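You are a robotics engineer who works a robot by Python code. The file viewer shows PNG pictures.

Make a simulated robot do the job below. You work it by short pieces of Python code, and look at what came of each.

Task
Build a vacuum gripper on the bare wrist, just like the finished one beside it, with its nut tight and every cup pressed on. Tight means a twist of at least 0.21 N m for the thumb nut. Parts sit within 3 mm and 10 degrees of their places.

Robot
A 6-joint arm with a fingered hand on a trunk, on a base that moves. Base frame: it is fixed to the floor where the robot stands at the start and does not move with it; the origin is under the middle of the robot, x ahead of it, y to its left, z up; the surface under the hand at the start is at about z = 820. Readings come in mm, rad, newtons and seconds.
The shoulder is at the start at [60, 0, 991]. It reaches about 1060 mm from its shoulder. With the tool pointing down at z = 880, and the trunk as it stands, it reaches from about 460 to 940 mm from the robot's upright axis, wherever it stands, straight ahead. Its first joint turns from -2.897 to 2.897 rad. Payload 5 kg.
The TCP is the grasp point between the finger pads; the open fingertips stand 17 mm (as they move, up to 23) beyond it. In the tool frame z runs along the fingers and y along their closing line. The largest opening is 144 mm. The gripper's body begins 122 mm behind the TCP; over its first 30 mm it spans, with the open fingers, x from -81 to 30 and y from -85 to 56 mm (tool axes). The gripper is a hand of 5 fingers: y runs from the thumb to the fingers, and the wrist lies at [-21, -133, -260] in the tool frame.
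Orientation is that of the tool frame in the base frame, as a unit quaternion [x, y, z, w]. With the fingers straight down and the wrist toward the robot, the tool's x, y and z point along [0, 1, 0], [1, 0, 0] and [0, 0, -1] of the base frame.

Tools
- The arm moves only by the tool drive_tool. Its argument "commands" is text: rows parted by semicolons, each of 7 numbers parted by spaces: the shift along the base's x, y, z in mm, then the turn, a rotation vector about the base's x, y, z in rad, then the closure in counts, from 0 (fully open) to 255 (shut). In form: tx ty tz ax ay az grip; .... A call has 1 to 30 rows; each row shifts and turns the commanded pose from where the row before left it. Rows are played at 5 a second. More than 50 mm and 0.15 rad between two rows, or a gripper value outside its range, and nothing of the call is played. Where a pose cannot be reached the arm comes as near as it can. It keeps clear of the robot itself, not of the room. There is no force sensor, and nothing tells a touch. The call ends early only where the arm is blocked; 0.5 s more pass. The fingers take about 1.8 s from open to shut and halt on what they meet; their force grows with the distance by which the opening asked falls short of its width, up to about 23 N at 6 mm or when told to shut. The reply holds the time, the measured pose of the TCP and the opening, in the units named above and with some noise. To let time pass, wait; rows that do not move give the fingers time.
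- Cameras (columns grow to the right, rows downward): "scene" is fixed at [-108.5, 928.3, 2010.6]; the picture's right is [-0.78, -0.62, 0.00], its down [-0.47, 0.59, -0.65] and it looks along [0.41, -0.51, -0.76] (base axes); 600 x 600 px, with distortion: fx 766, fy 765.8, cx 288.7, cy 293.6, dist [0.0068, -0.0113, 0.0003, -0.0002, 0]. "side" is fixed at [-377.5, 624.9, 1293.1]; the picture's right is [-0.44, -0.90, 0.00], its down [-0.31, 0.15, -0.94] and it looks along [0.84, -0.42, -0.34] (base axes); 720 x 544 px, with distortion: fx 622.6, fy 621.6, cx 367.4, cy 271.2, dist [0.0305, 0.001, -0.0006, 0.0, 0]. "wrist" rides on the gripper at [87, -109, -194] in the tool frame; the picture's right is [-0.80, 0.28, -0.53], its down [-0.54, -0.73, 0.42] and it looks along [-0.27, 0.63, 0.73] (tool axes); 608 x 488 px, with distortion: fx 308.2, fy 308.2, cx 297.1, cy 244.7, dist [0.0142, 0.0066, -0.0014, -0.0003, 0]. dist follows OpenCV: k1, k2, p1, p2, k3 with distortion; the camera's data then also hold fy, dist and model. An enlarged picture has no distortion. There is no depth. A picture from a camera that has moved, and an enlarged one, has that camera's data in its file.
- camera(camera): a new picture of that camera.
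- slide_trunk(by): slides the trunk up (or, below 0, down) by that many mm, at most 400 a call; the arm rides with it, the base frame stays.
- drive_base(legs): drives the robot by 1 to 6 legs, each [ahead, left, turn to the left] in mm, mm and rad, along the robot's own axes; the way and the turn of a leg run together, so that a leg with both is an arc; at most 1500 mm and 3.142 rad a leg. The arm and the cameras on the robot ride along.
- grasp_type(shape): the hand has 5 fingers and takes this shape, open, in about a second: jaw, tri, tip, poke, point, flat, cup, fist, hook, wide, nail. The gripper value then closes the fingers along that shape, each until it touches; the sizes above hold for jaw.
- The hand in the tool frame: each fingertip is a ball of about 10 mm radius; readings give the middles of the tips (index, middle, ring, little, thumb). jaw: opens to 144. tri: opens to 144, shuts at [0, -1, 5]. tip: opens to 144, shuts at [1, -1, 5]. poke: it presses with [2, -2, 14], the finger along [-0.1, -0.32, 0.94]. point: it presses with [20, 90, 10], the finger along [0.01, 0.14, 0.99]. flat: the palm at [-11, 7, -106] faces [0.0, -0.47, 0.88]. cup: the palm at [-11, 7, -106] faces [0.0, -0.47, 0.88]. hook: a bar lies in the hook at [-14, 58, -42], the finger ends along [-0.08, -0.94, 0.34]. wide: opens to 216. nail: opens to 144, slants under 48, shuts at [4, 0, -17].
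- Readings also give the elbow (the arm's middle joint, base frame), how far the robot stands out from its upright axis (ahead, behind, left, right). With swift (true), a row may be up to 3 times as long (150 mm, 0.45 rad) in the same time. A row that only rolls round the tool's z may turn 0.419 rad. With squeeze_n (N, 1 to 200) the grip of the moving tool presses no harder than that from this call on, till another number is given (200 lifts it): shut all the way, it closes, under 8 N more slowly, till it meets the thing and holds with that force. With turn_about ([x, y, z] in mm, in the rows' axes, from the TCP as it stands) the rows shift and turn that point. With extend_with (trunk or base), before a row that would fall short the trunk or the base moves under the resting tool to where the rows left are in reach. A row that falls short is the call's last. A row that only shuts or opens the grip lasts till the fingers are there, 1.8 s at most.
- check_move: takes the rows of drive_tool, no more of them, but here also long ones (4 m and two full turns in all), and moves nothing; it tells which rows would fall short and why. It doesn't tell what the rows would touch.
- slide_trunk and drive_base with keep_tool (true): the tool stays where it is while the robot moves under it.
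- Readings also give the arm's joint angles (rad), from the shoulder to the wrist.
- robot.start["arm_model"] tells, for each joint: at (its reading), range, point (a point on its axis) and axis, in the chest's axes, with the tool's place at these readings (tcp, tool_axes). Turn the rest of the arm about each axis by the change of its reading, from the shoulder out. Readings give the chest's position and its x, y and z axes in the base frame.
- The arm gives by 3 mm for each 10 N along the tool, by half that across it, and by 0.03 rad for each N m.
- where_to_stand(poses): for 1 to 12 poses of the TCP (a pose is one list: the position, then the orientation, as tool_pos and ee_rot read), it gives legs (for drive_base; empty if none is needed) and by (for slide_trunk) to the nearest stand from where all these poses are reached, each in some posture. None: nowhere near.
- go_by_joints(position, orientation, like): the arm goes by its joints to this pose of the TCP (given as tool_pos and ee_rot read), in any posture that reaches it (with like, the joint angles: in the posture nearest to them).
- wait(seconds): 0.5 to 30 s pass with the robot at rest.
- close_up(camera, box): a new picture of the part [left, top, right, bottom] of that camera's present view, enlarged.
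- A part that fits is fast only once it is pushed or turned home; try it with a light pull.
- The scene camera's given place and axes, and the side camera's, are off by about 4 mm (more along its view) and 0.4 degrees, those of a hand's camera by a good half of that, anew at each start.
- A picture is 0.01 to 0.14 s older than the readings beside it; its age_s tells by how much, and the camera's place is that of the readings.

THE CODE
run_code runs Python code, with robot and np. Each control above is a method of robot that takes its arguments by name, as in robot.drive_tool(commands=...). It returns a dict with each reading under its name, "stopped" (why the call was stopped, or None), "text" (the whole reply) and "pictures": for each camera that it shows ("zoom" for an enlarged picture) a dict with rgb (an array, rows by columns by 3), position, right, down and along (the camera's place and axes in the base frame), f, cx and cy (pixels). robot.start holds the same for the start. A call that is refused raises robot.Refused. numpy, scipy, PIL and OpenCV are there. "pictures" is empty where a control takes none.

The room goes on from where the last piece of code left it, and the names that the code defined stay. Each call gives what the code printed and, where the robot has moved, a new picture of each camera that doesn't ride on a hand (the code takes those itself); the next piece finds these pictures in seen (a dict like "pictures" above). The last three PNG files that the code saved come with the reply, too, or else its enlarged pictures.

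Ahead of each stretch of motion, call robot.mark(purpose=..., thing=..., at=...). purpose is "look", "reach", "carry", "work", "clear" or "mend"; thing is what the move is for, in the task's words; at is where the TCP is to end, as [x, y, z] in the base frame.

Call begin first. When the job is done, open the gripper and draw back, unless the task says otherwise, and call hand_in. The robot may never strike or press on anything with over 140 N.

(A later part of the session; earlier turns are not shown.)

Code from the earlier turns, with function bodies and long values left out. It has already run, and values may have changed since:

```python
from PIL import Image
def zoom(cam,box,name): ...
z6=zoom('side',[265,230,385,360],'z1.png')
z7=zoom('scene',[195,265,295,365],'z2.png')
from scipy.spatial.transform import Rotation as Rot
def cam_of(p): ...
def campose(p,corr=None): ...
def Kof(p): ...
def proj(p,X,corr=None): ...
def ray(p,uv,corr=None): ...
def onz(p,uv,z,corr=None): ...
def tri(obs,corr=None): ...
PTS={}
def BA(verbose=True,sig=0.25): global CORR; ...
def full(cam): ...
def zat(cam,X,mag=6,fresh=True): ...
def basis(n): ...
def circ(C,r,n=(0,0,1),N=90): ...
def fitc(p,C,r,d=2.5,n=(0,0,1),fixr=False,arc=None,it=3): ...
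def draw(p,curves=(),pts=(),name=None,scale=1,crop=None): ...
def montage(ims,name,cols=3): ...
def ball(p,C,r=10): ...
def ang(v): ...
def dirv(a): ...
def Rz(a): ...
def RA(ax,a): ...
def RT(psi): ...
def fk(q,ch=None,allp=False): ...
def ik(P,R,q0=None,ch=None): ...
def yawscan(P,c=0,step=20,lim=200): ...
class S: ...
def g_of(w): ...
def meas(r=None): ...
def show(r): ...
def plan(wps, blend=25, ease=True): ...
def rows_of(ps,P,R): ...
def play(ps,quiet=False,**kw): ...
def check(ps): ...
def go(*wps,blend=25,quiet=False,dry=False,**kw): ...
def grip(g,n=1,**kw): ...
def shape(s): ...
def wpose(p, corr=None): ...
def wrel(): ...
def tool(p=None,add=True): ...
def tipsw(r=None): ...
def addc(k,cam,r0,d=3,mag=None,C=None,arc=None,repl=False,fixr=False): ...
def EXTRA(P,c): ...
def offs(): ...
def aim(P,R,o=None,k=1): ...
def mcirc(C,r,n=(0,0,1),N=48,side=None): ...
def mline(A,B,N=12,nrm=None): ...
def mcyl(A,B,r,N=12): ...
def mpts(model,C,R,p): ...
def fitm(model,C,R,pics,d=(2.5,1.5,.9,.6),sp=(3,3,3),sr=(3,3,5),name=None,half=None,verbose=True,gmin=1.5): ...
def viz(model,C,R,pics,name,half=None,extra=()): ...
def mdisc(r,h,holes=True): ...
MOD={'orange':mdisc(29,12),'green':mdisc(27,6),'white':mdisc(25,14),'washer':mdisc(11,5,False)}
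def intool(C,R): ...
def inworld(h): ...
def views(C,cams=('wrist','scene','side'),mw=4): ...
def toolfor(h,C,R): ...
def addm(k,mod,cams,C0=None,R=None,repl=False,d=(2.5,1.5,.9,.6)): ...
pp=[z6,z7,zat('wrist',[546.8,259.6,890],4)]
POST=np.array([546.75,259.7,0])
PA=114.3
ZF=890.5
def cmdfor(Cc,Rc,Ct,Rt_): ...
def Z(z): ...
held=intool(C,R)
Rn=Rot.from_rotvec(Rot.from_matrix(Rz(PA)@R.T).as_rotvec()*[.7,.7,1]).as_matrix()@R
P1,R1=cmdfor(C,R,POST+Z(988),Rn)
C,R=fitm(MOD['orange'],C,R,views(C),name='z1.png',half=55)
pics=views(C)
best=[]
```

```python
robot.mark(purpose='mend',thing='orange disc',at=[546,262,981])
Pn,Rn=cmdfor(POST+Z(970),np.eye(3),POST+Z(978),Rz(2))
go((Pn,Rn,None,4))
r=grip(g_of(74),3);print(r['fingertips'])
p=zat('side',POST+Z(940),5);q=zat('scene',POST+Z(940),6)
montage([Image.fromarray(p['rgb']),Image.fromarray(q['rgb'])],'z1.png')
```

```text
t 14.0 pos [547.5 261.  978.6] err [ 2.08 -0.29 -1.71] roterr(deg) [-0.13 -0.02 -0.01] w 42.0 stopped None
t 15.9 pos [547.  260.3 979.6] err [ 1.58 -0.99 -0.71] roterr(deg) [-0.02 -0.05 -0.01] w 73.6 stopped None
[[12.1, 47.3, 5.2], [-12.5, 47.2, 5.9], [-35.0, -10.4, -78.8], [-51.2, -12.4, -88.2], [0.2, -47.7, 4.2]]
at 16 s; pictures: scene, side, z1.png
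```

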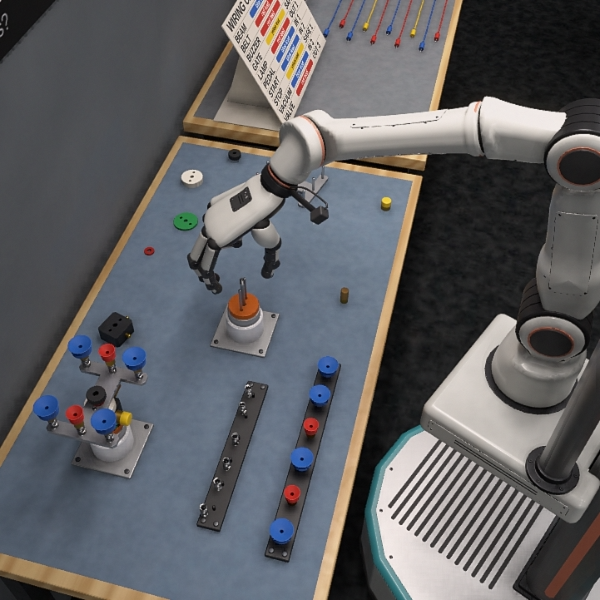

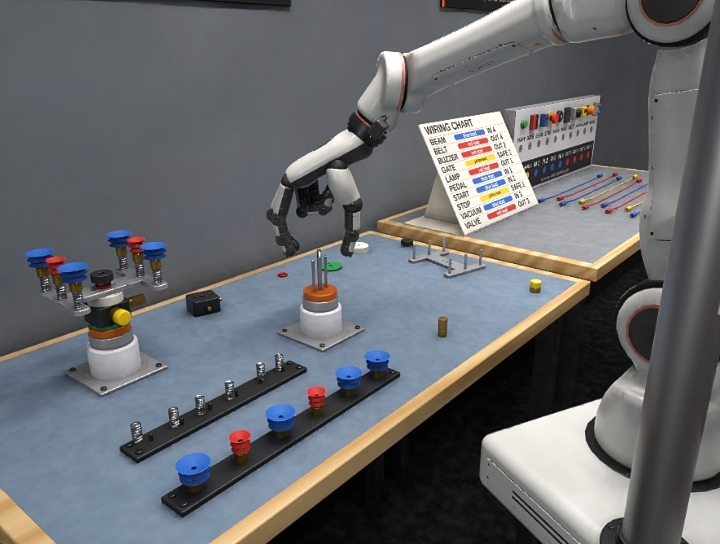

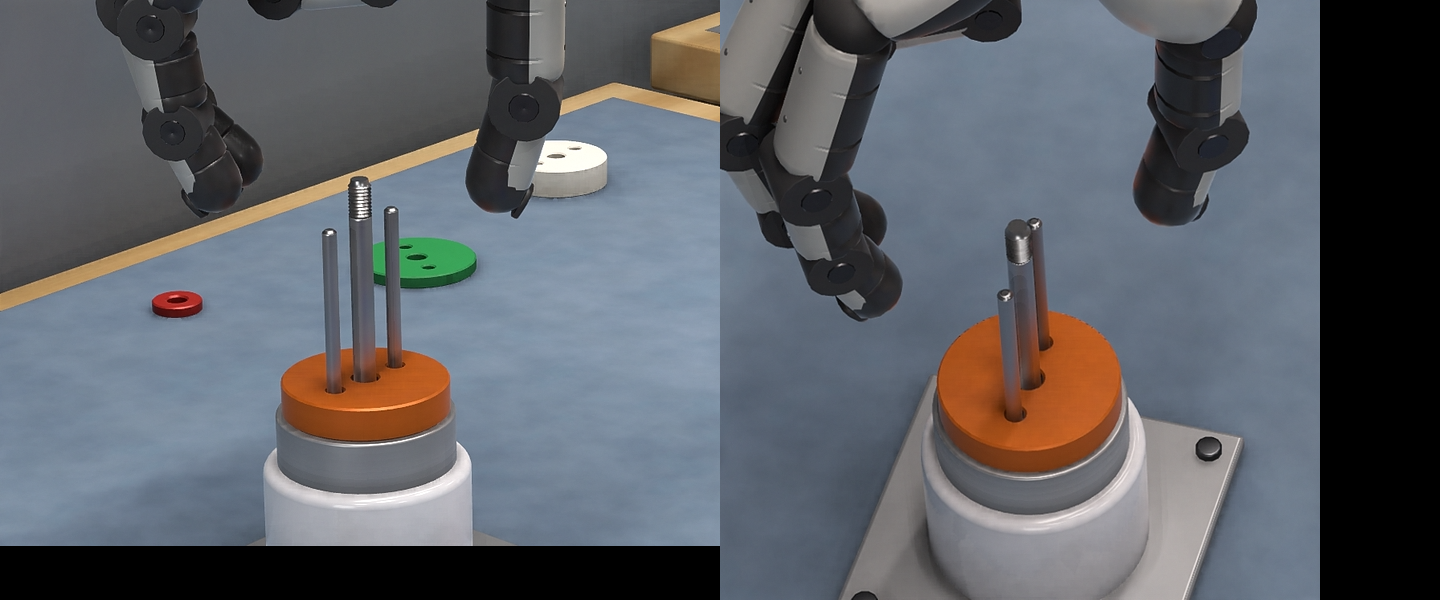

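```python
robot.mark(purpose='clear',thing='orange disc',at=[585,245,1020])
go((S.P+[0,0,28],None,None,20),([585,243,1020],RT(50),None,30))
G=PTS['green'].copy()
robot.mark(purpose='reach',thing='green disc',at=[850,113,830])
shape('nail')
r=go(([770,150,960],RT(43),g_of(64),45),([850.5,113.5,870],RT(40),None,35),blend=60)
print(r['fingertips'],offs())
ims=[];tw=tipsw()
for cam in('wrist','scene','side'):
    p=zat(cam,tool()[0]-Z(5),2.5 if cam=='wrist' else 6);ims.append(draw(p,[ball(p,t) for t in tw[[0,4]]],tw[[0,4]]))
montage(ims,'z1.png',2)
```

```text
t 17.3 pos [ 585.8  240.1 1019.3] err [ 0.8 -2.9 -0.7] roterr(deg) [-0.11  0.04  0.12] w 73.6 stopped None
t 18.2 pos [ 585.6  240.2 1019.2] err [ 0.6 -2.8 -0.8] roterr(deg) [-0.15 -0.07  0.12] w 129.1 stopped None
[[1.4, 81.3, 3.9], [-13.5, -2.8, -62.0], [-35.1, -9.7, -78.3], [-51.2, -12.4, -88.2], [-0.3, -83.8, 2.4]]
t 21.7 pos [852.8 112.9 867.1] err [ 2.3 -0.6 -2.9] roterr(deg) [-0.21  0.1   0.2 ] w 63.7 stopped None
[[0.0, 42.4, -1.6], [-12.7, -4.6, -66.8], [-35.1, -9.7, -78.3], [-52.0, -11.5, -87.3], [-0.1, -43.0, -2.8]] (array([ 1.82, -0.14, -1.54]), array([-0.,  0.,  0.]))
at 22 s; pictures: scene, side, z1.png
```

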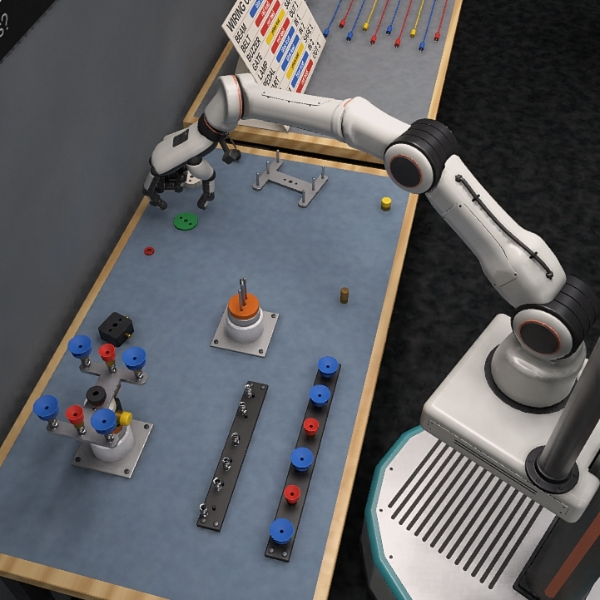

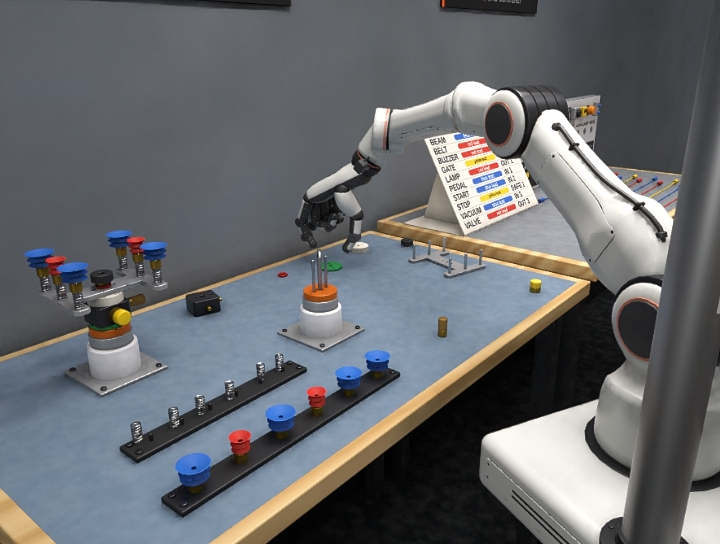

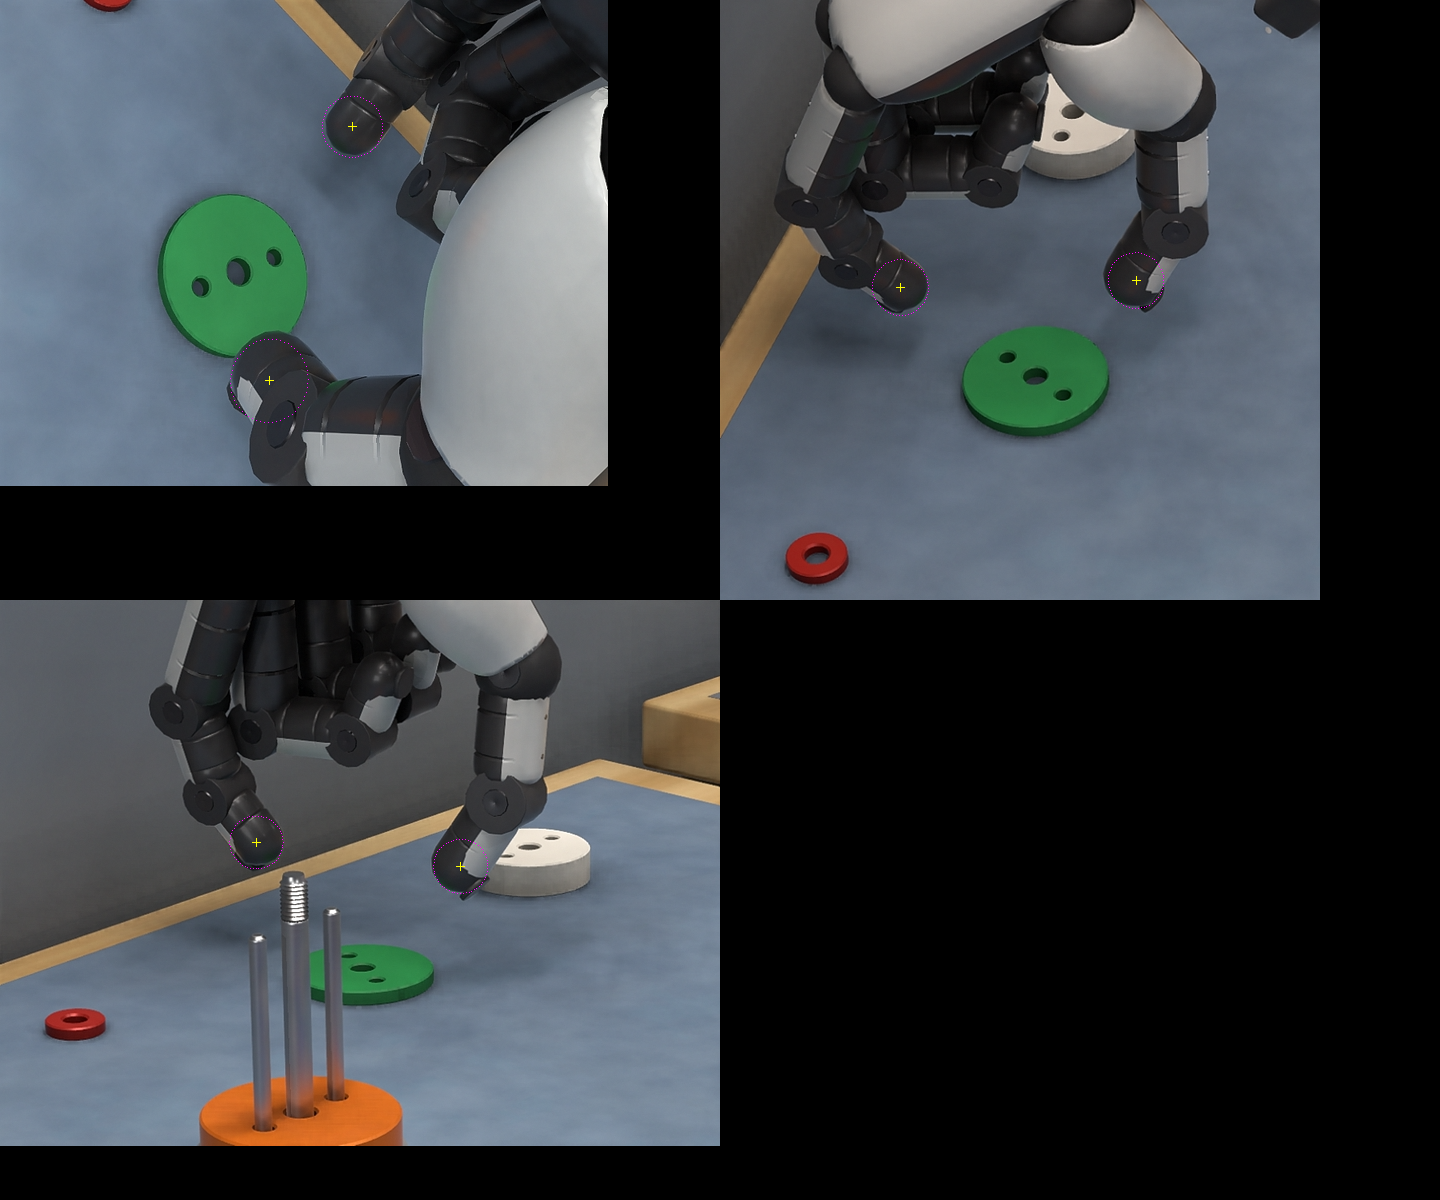

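```python
addm('green',MOD['green'],['wrist']);addm('washer',MOD['washer'],['wrist'])
P,R=aim([850.2,113.2,838],RT(40))
r=go((P,R,g_of(50),12))
r=robot.wait(seconds=.5);S.last=r
print(r['fingertips'],r['grip_width'],tool()[0])
def look3(C=None,mw=2.5,name='z1.png',balls=(0,4),half=None,cams=('wrist','scene','side'),pts=(),curves=()):
    ims=[];tw=tipsw();C=tool()[0] if C is None else np.array(C,float)
    for cam in cams:
        p=zat(cam,C,mw if cam=='wrist' else 6);im=draw(p,[ball(p,t) for t in tw[list(balls)]]+list(curves),pts,scale=2)
        sc=2*p['f']/np.linalg.norm(C-campose(p)[1]);u,v=(proj(p,C)[0]+.5)*2;h=(half or 60)*sc
        ims.append(im.transform((600,600),Image.EXTENT,(u-h,v-h,u+h,v+h),Image.BICUBIC).point(lambda v:int(255*(v/255)**.7)))
    montage(ims,name)
look3([850,113,838])
```

```text
green wrist [-0.46  1.09 -0.  ]
washer wrist [-0.15  0.97 -0.  ]
t 22.9 pos [849.9 112.7 837.5] err [ 1.52 -0.68 -2.05] roterr(deg) [-0.13  0.08 -0.08] w 52.4 stopped None
[[1.9, 35.1, -15.5], [-12.4, -4.4, -66.9], [-36.1, -10.0, -78.9], [-51.7, -12.1, -87.7], [1.8, -36.6, -15.8]] 49.7 [848.42 112.25 839.22]
at 23 s; pictures: scene, side, z1.png
```

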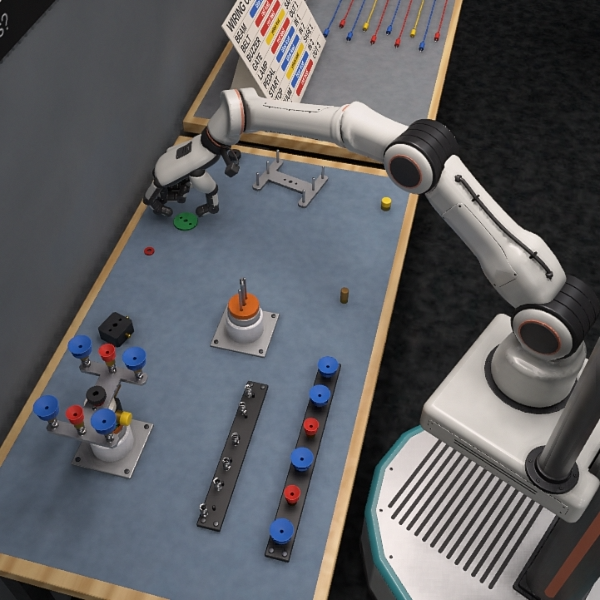

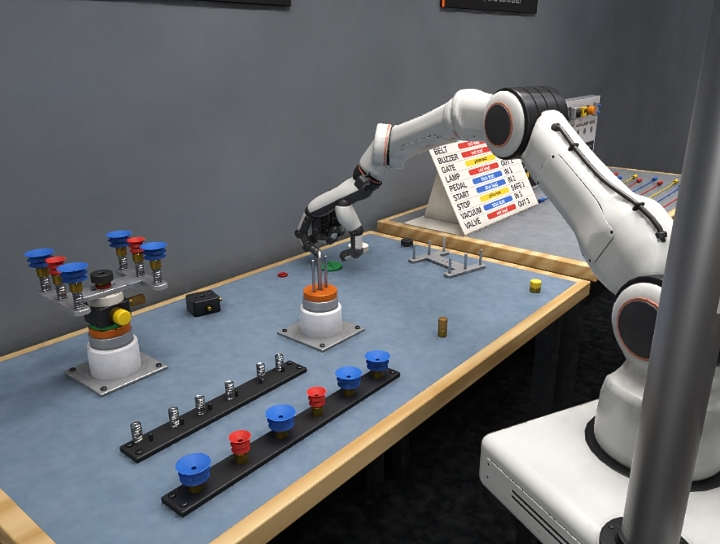

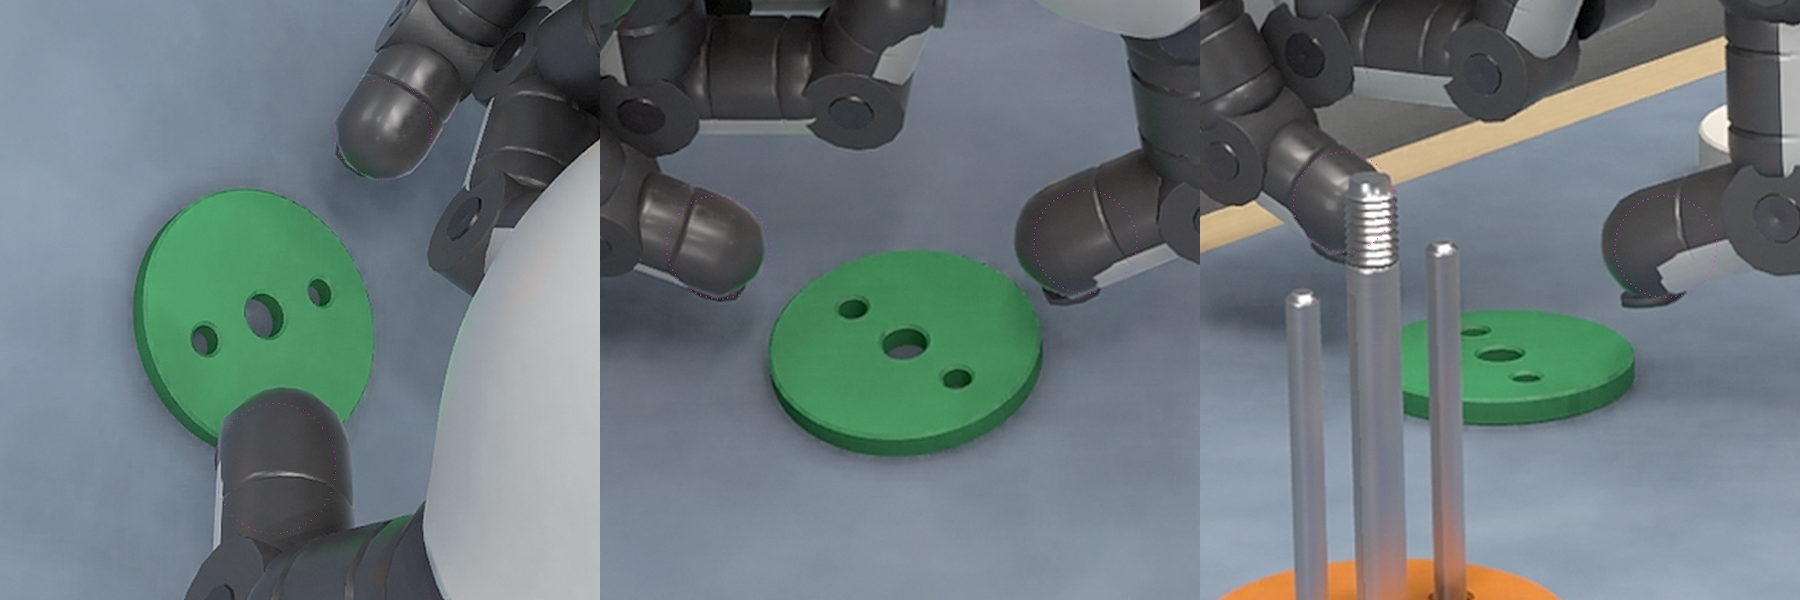

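```python
pw=zat('wrist',G,4)
C,R=fitm(MOD['green'],[850,114,826.8],Rz(-2.7),[pw],sp=(3,3,.02),sr=(.02,.02,3))
Pt,Rt=tool();print(Pt,offs())
tg=C-RT(40)@np.array([2.0,1.3,0]);tg[2]=816.6
P,R_=aim(tg,RT(40));print(P)
go((P+Z(12),R_,None,6),(P,None,None,5),blend=3)
r=robot.wait(seconds=.5);S.last=r
print(r['fingertips'],r['grip_width'],tool()[0],offs())
look3([850,113,830],half=50)
```

```text
fit [849.04 113.26 826.8 ] yaw -2.57 axis [ 0.  -0.  57.3] moved [-0.96 -0.74 -0.    0.    0.    0.13] [(141, 0.1)]
[848.42 112.25 839.22] (array([ 0.04, -1.13, -0.32]), array([-0.,  0., -0.]))
[849.3  112.02 816.92]
t 24.9 pos [849.8 111.1 816.9] err [ 0.5  -0.92 -0.02] roterr(deg) [-0.15  0.05  0.15] w 49.5 stopped None
[[2.4, 34.8, -13.8], [-12.4, -4.4, -66.9], [-36.1, -10.0, -78.9], [-51.7, -12.1, -87.7], [1.3, -35.8, -16.3]] 49.9 [847.44 110.24 816.63] (array([-1.85, -1.78, -0.29]), array([0.  , 0.  , 0.01]))
at 25 s; pictures: scene, side, z1.png
```

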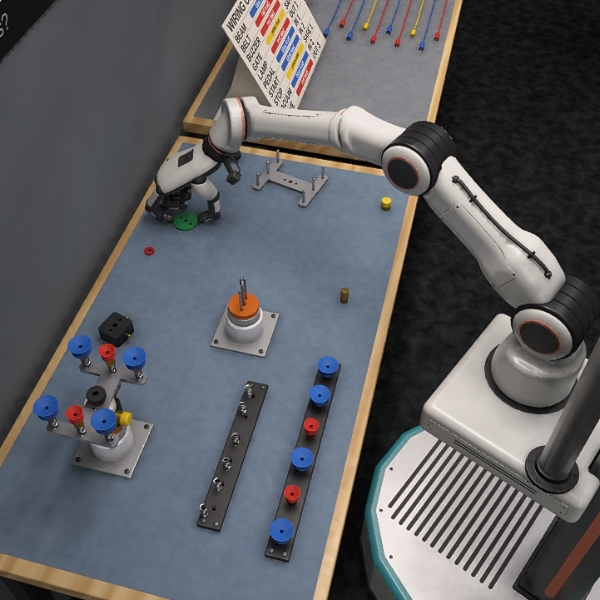

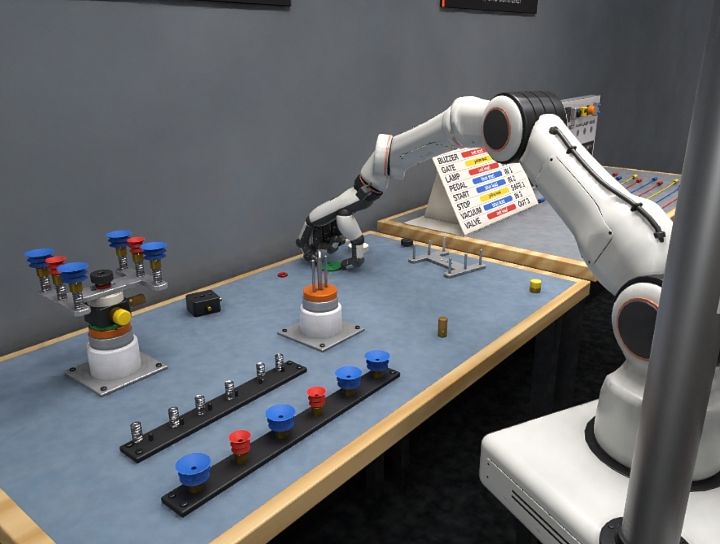

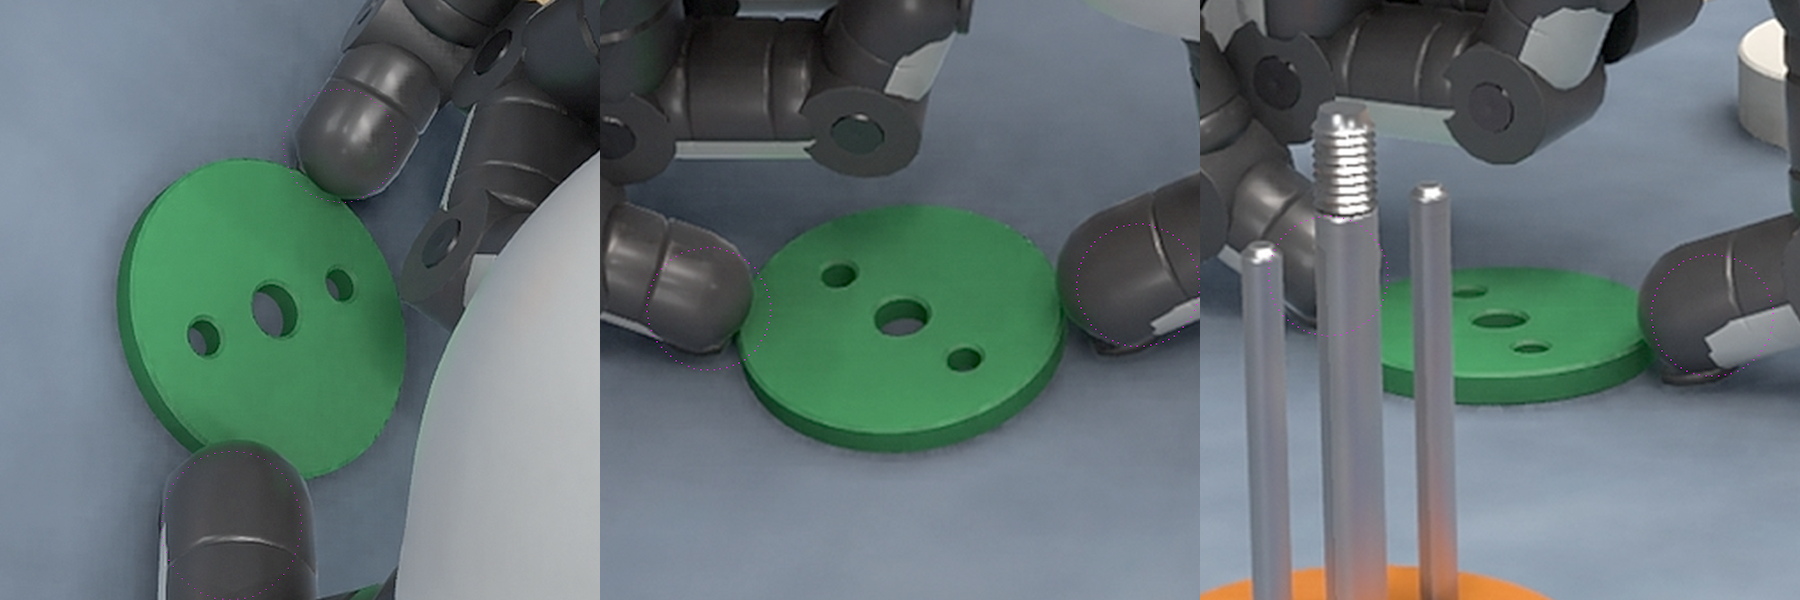

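```python
play([(S.P-Z(1.5),S.R,S.g)]+[(S.P-Z(1.5),S.R,255)]*3,squeeze_n=5)
print(S.last['fingertips'],offs())
look3([850,113,830],half=50)
```

```text
t 27.0 pos [848.5 110.3 814.8] err [-0.8  -1.72 -0.62] roterr(deg) [-0.15  0.05  0.15] w 44.4 stopped None
[[2.3, 32.4, -15.5], [-12.5, -5.3, -79.4], [-35.1, -9.2, -88.2], [-52.3, -8.4, -97.3], [1.6, -32.9, -17.6]] (array([-0.66, -1.7 ,  1.52]), array([-0., -0.,  0.]))
at 27 s; pictures: scene, side, z1.png
```

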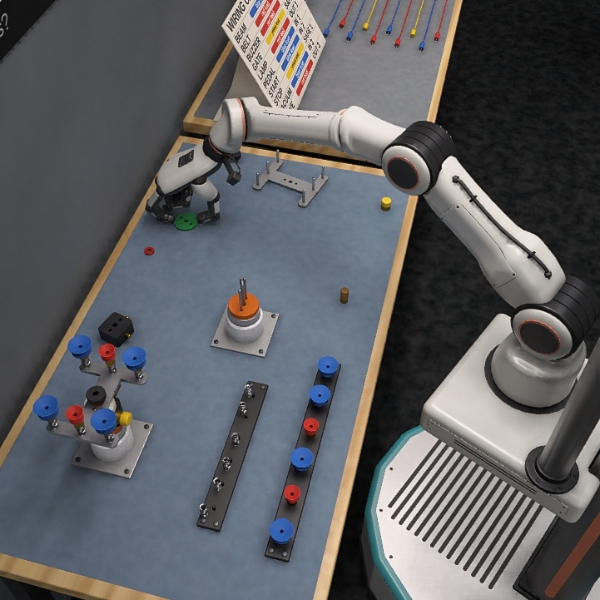

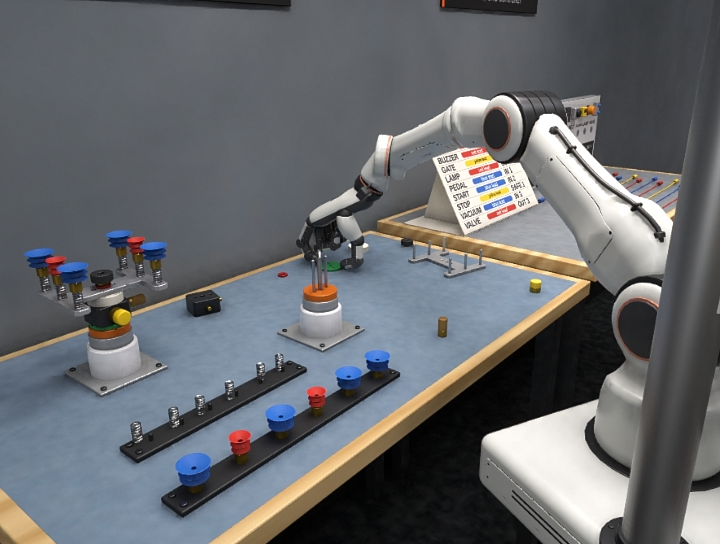

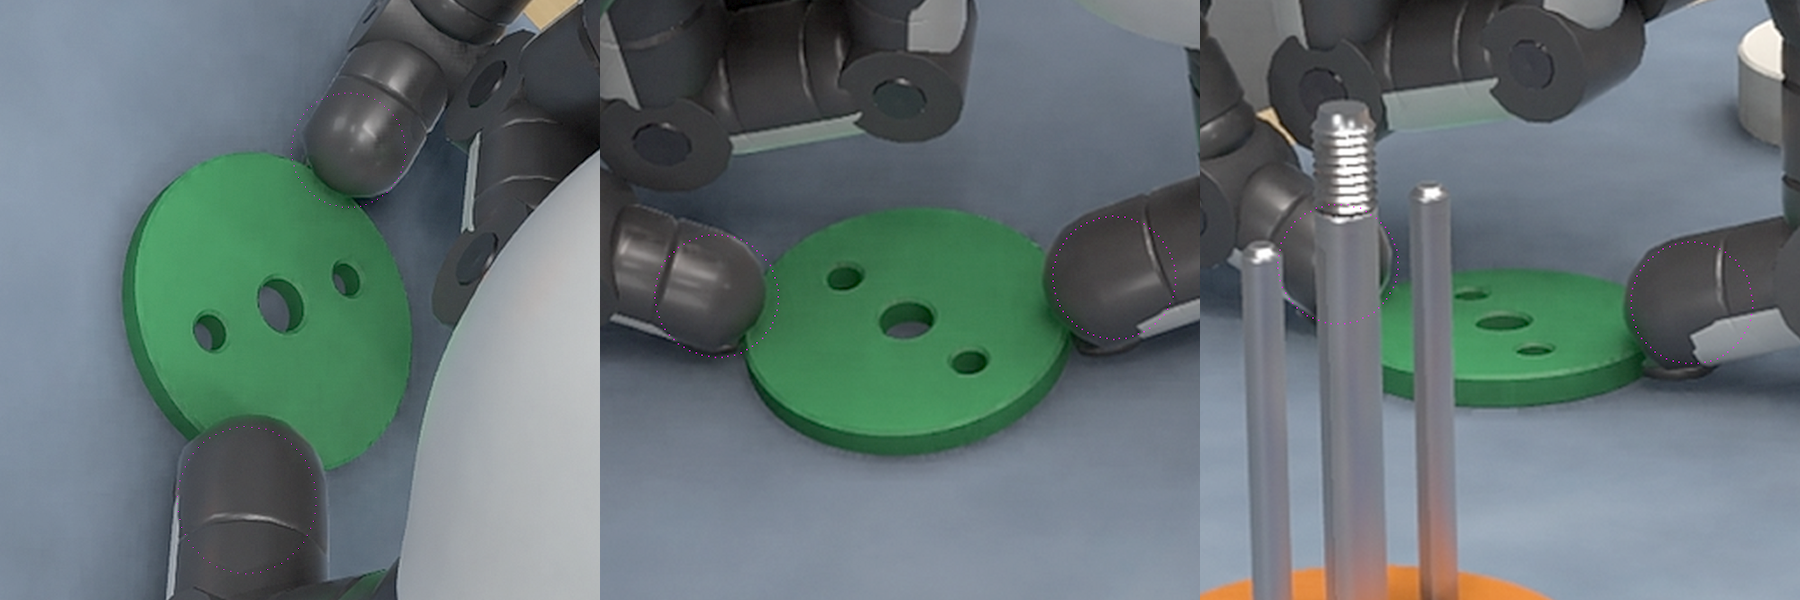

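```python
C,R=fitm(MOD['green'],[849,112,826.8],Rz(-2.7),views(G),sp=(3,3,1),sr=(2,2,3))
held=intool(C,R);print(held[0],S.last['fingertips'])
robot.mark(purpose='carry',thing='green disc',at=[547,260,945])
go((S.P+Z(10),None,None,4),(S.P+Z(34),None,None,8))
print(S.last['fingertips'])
C,R=inworld(held);C,R=fitm(MOD['green'],C,R,views(C),sr=(8,8,5),name='z1.png',half=45)
```

```text
fit [848.83 113.38 826.9 ] yaw -2.67 axis [-0.13 -0.18 57.3 ] moved [-0.17  1.38  0.1   0.18 -0.13  0.03] [(140, 0.11), (160, 0.11), (137, 0.2)]
[ 2.22  2.15 -9.96] [[2.3, 32.4, -15.5], [-12.5, -5.3, -79.4], [-35.1, -9.2, -88.2], [-52.3, -8.4, -97.3], [1.6, -32.9, -17.6]]
t 28.9 pos [849.3 112.3 849.7] err [0.   0.28 0.28] roterr(deg) [-0.25  0.1   0.15] w 44.4 stopped None
[[2.3, 32.4, -15.5], [-11.8, -4.0, -80.8], [-35.7, -7.7, -89.8], [-52.1, -9.2, -98.4], [1.6, -32.9, -17.6]]
fit [849.02 114.84 858.95] yaw -2.12 axis [ 1.76 -0.22 57.27] moved [0.39 0.92 0.56 0.13 1.81 0.42] [(116, 0.31), (162, 0.2), (151, 0.19)]
at 29 s; pictures: scene, side, z1.png
```

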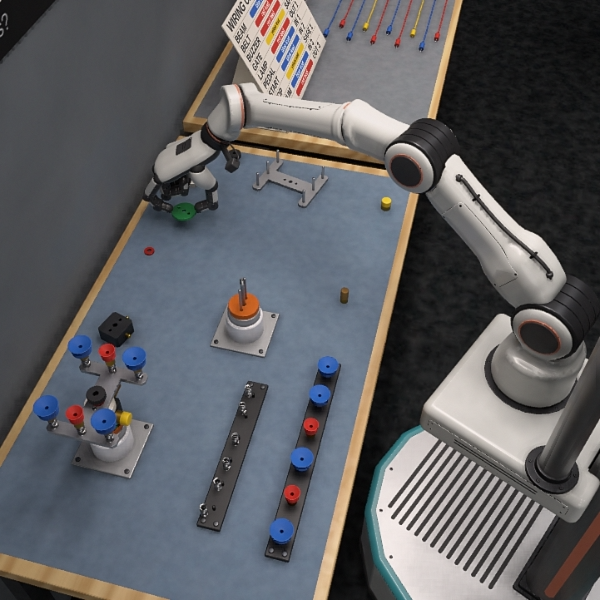

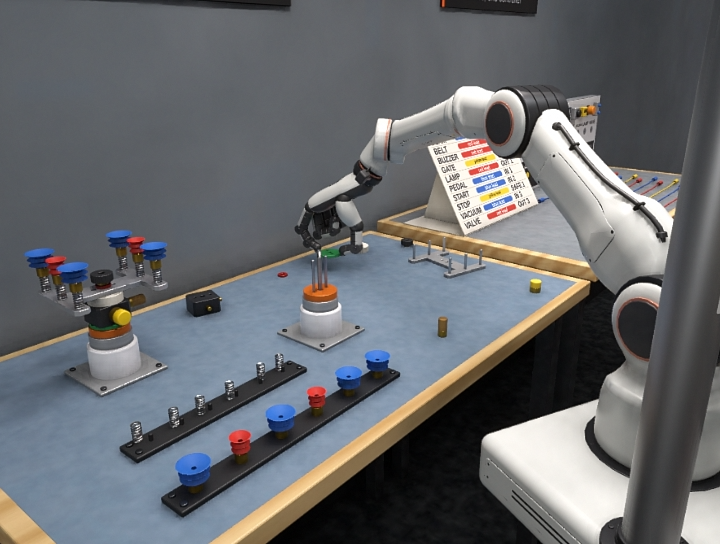

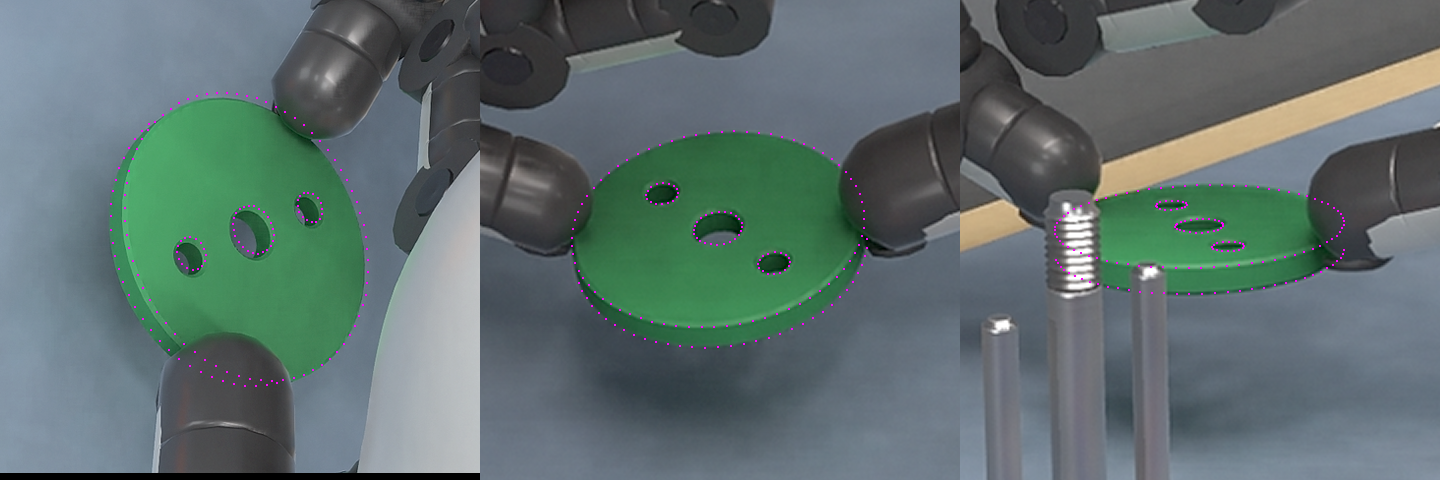

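```python
C,R=fitm(MOD['green'],C,R,[zat('wrist',C,4)],sp=(3,3,.3),sr=(3,3,5));held=intool(C,R);print(held[0])
P,Rt=toolfor(held,POST+Z(973+6+9),Rz(PA-180));print(P,ang(Rt[:,1]),Rt[:,2])
go((S.P+[-25,10,80],Rz(-6)@S.R,None,30),(P+[55,-25,22],Rz(10)@Rt,None,42),(P,Rt,None,22),blend=40)
print(S.last['fingertips'])
```

```text
fit [848.01 114.39 858.82] yaw -1.94 axis [ 2.62 -0.27 57.24] moved [-1.01 -0.45 -0.13  0.06  0.86  0.18] [(140, 0.11)]
[  2.97   1.98 -10.4 ]
[543.92 257.31 977.65] -23.402332479721505 [ 0.02 -0.04 -1.  ]
t 32.4 pos [545.6 256.2 977.7] err [ 1.68 -1.11  0.05] roterr(deg) [ 0.09 -0.07  0.08] w 44.2 stopped None
[[2.3, 32.4, -15.5], [-11.8, -4.0, -80.8], [-35.7, -7.7, -89.8], [-52.1, -9.2, -98.4], [1.6, -32.9, -17.6]]
at 32 s; pictures: scene, side, 251_zoom.png
```

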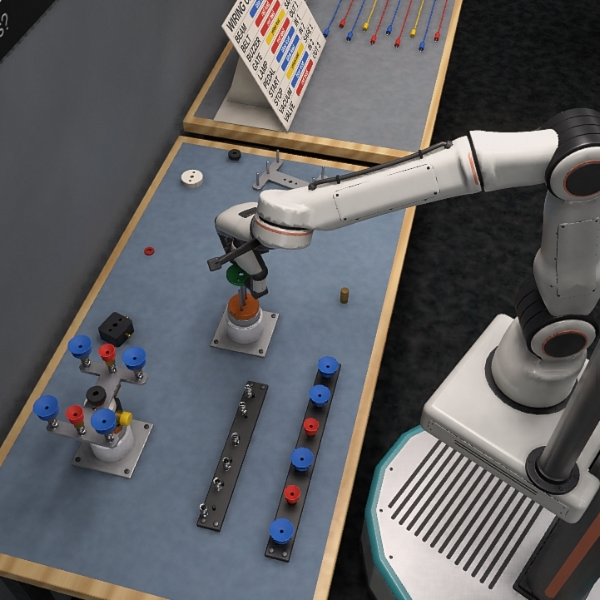

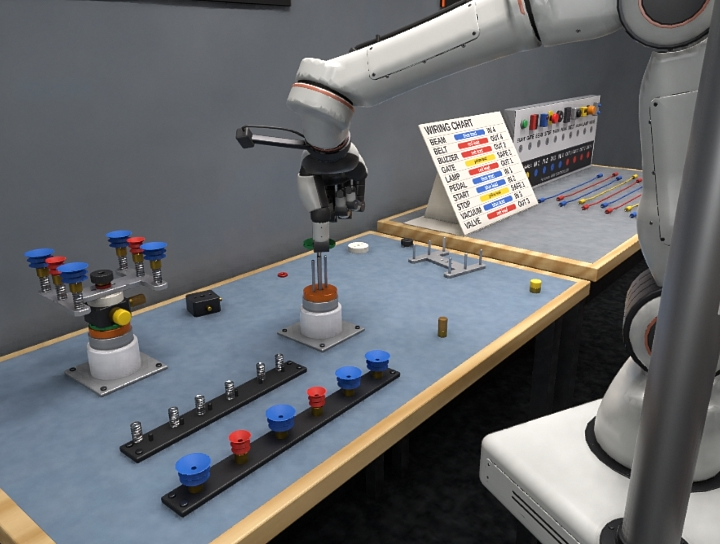

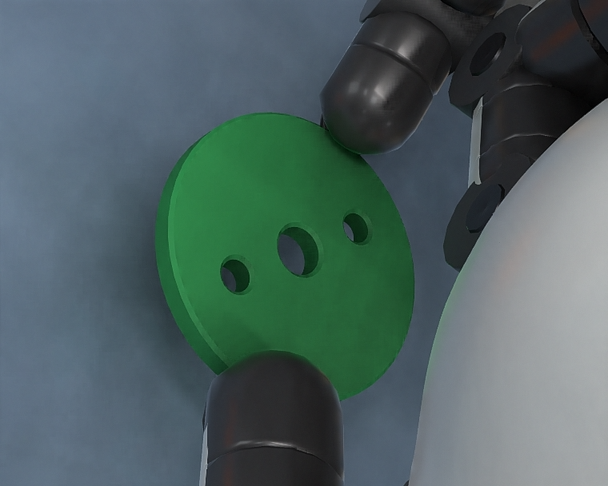

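```python
C,R=inworld(held);print(C,offs());pics=views(C)
for p in pics: fitm(MOD['green'],C,R,[p],sp=(3,3,.5),sr=(2,2,5))
C,R=fitm(MOD['green'],C,R,pics,name='z1.png',half=45)
```

```text
[547.87 259.2  987.64] (array([ 1.16, -0.5 , -0.34]), array([0., 0., 0.]))
fit [547.8  259.36 987.3 ] yaw -65.18 axis [-0.26 -1.76 57.27] moved [-0.07  0.15 -0.34  1.64 -0.36  0.39] [(142, 0.1)]
fit [547.4  259.11 987.61] yaw -65.25 axis [-0.25 -1.5  57.28] moved [-0.47 -0.09 -0.02  1.37 -0.34  0.32] [(115, 0.11)]
fit [546.01 259.02 987.41] yaw -68.42 axis [-0.58 -1.11 57.29] moved [-1.86 -0.18 -0.23  0.99 -0.64 -2.84] [(128, 0.19)]
fit [548.13 258.7  986.52] yaw -64.71 axis [-0.3  -1.81 57.27] moved [ 0.26 -0.51 -1.12  1.68 -0.4   0.86] [(143, 0.1), (117, 0.16), (113, 0.22)]
at 32 s; pictures: z1.png
```

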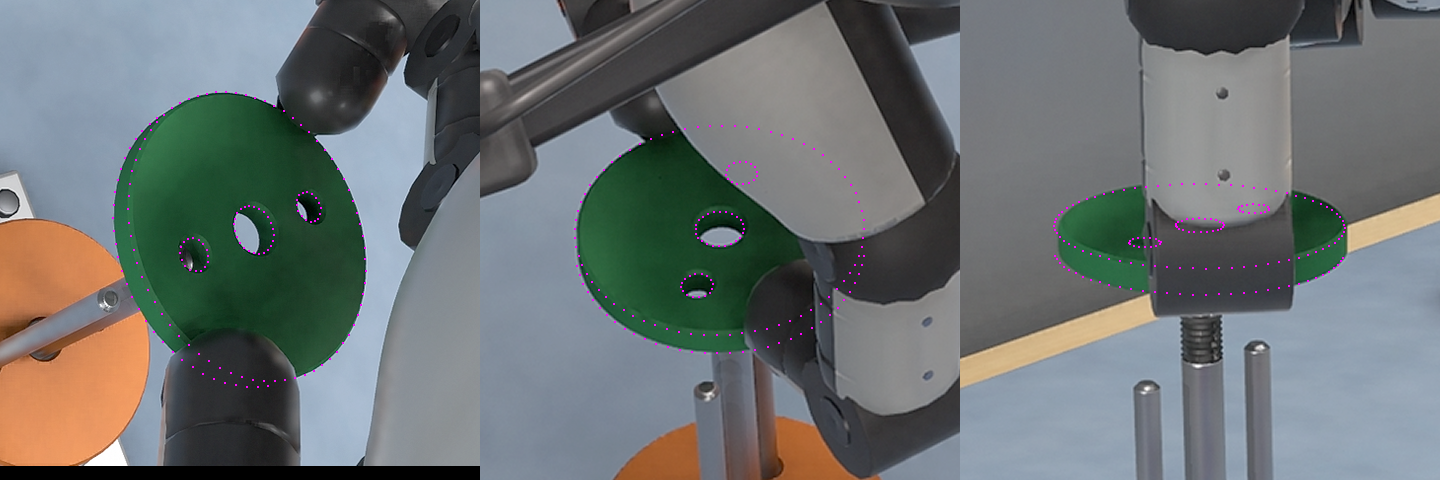

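```python
C=np.array([547.9,259.0,987.0]);held=intool(C,R)
P1,R1=cmdfor(C,R,POST+Z(982),Rz(PA-180))
go((P1,R1,None,3),(P1-Z(36),None,None,5),blend=2)
C,R=inworld(held);print(C,ang(R[:,0]),offs()[0],S.last['fingertips'])
C,R=fitm(MOD['green'],C,R,views(C),name='z1.png',half=50)
```

```text
t 34.7 pos [542.6 256.4 937.5] err [-0.09 -1.39  0.77] roterr(deg) [0.1  0.06 0.31] w 44.1 stopped None
[544.9  258.35 947.32] -65.49349512609996 [-0.71 -1.89  0.96] [[2.3, 32.4, -15.5], [-11.8, -4.0, -80.8], [-35.7, -7.7, -89.8], [-52.1, -9.2, -98.4], [3.3, -32.7, -18.2]]
fit [545.48 259.24 947.53] yaw -65.98 axis [-1.57 -4.92 57.07] moved [ 0.57  0.89  0.21  5.03 -1.4  -0.59] [(117, 0.18), (104, 0.37), (83, 0.23)]
at 35 s; pictures: scene, side, z1.png
```

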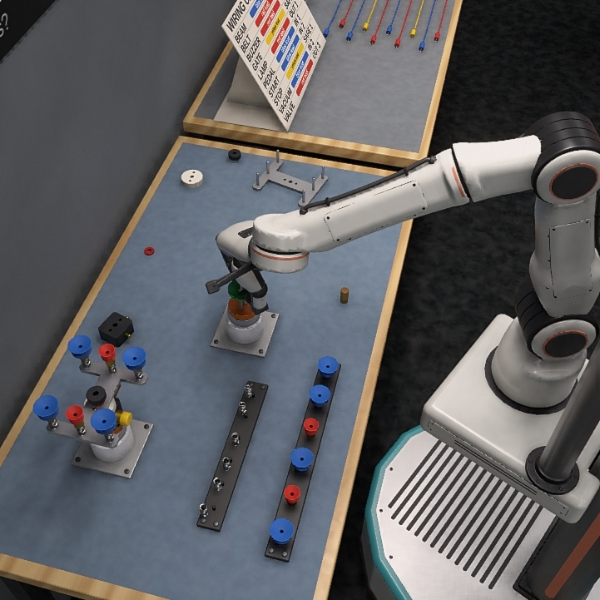

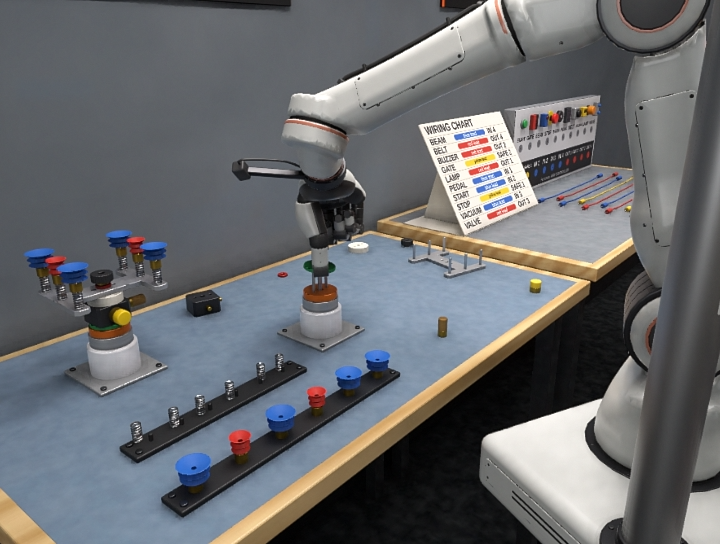

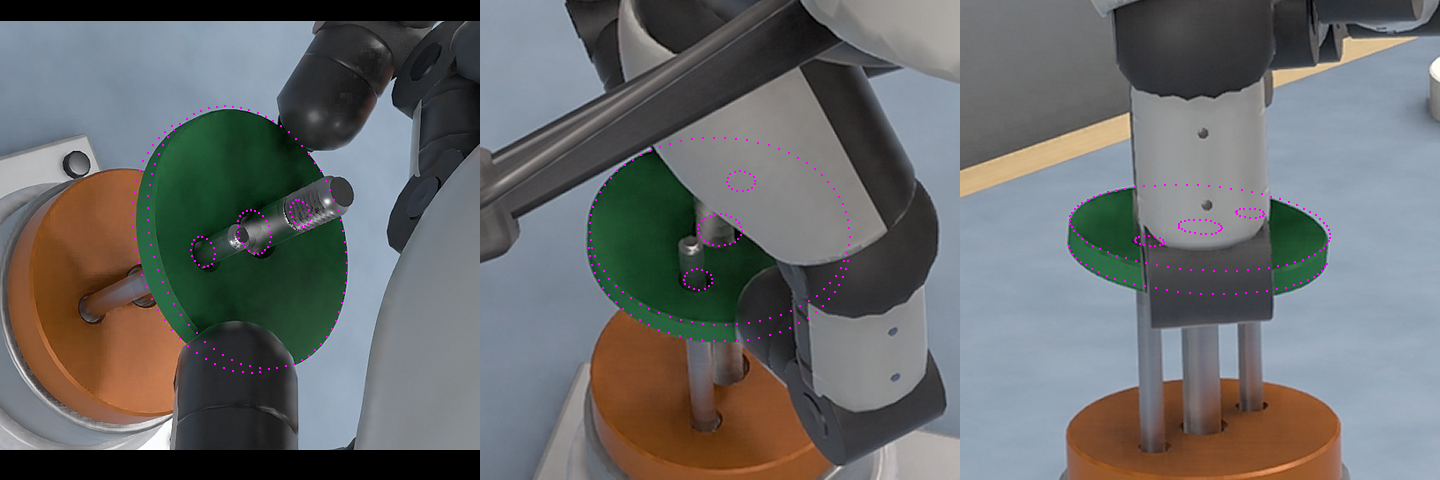

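```python
robot.mark(purpose='clear',thing='green disc',at=[590,300,1020])
play([(S.P,S.R,g_of(56))]*2)
go((S.P+Z(55),None,g_of(70),20),([580,295,1025],RT(-15),None,30),blend=25)
C,R=fitm(MOD['green'],POST+Z(ZF+18),Rz(PA),views(POST+Z(908),('scene','side')),name='z1.png',half=55)
def mpoly(V,z,nrm=None,N=10,sidevis=0):
    out=[]
    for a,b in zip(V,V[1:]+V[:1]):
        a=np.r_[a,z];b=np.r_[b,z];L=np.linalg.norm(b-a);n=np.cross(b-a,[0,0,1])/L
        out.append(mline(a,b,max(2,int(L/3.5)),nrm=n*sidevis if sidevis else None))
    return out
def mblock(a,b,c=4,h=30):
    V=[(a,-b+c),(a,b-c),(a-c,b),(-a+c,b),(-a,b-c),(-a,-b+c),(-a+c,-b),(a-c,-b)]
    m=mpoly(V,-.5)+mpoly(V,-h+.3,sidevis=1)+[mcirc([0,0,-.6],4.5,N=24)]+[mcirc([s*15,0,-.6],2.95,N=16) for s in(1,-1)]
    return m
pb=views(PTS['block']-Z(10),('scene','side','wrist'))
Cb,Rb=fitm(mblock(28,23),PTS['block']+Z(.7),Rz(96.7),pb,sr=(.01,.01,3),name='z2.png')
```

```text
t 36.4 pos [542.3 256.2 937.4] err [-0.39 -1.59  0.67] roterr(deg) [-0.   -0.    0.21] w 55.9 stopped None
t 38.1 pos [ 582.5  293.1 1023.4] err [ 2.5 -1.9 -1.6] roterr(deg) [-0.23  0.11 -0.37] w 70.6 stopped None
fit [546.9  259.76 908.08] yaw 115.55 axis [-0.3  -0.15 57.3 ] moved [ 0.15  0.06 -0.42  0.14 -0.3   1.25] [(156, 0.15), (159, 0.15)]
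fit [734.51 423.24 850.69] yaw 97.57 axis [-0.  -0.  57.3] moved [-0.79  0.47 -0.08  0.   -0.    0.87] [(105, 0.34), (115, 0.28), (115, 0.31)]
at 38 s; pictures: scene, side, z1.png, z2.png
```

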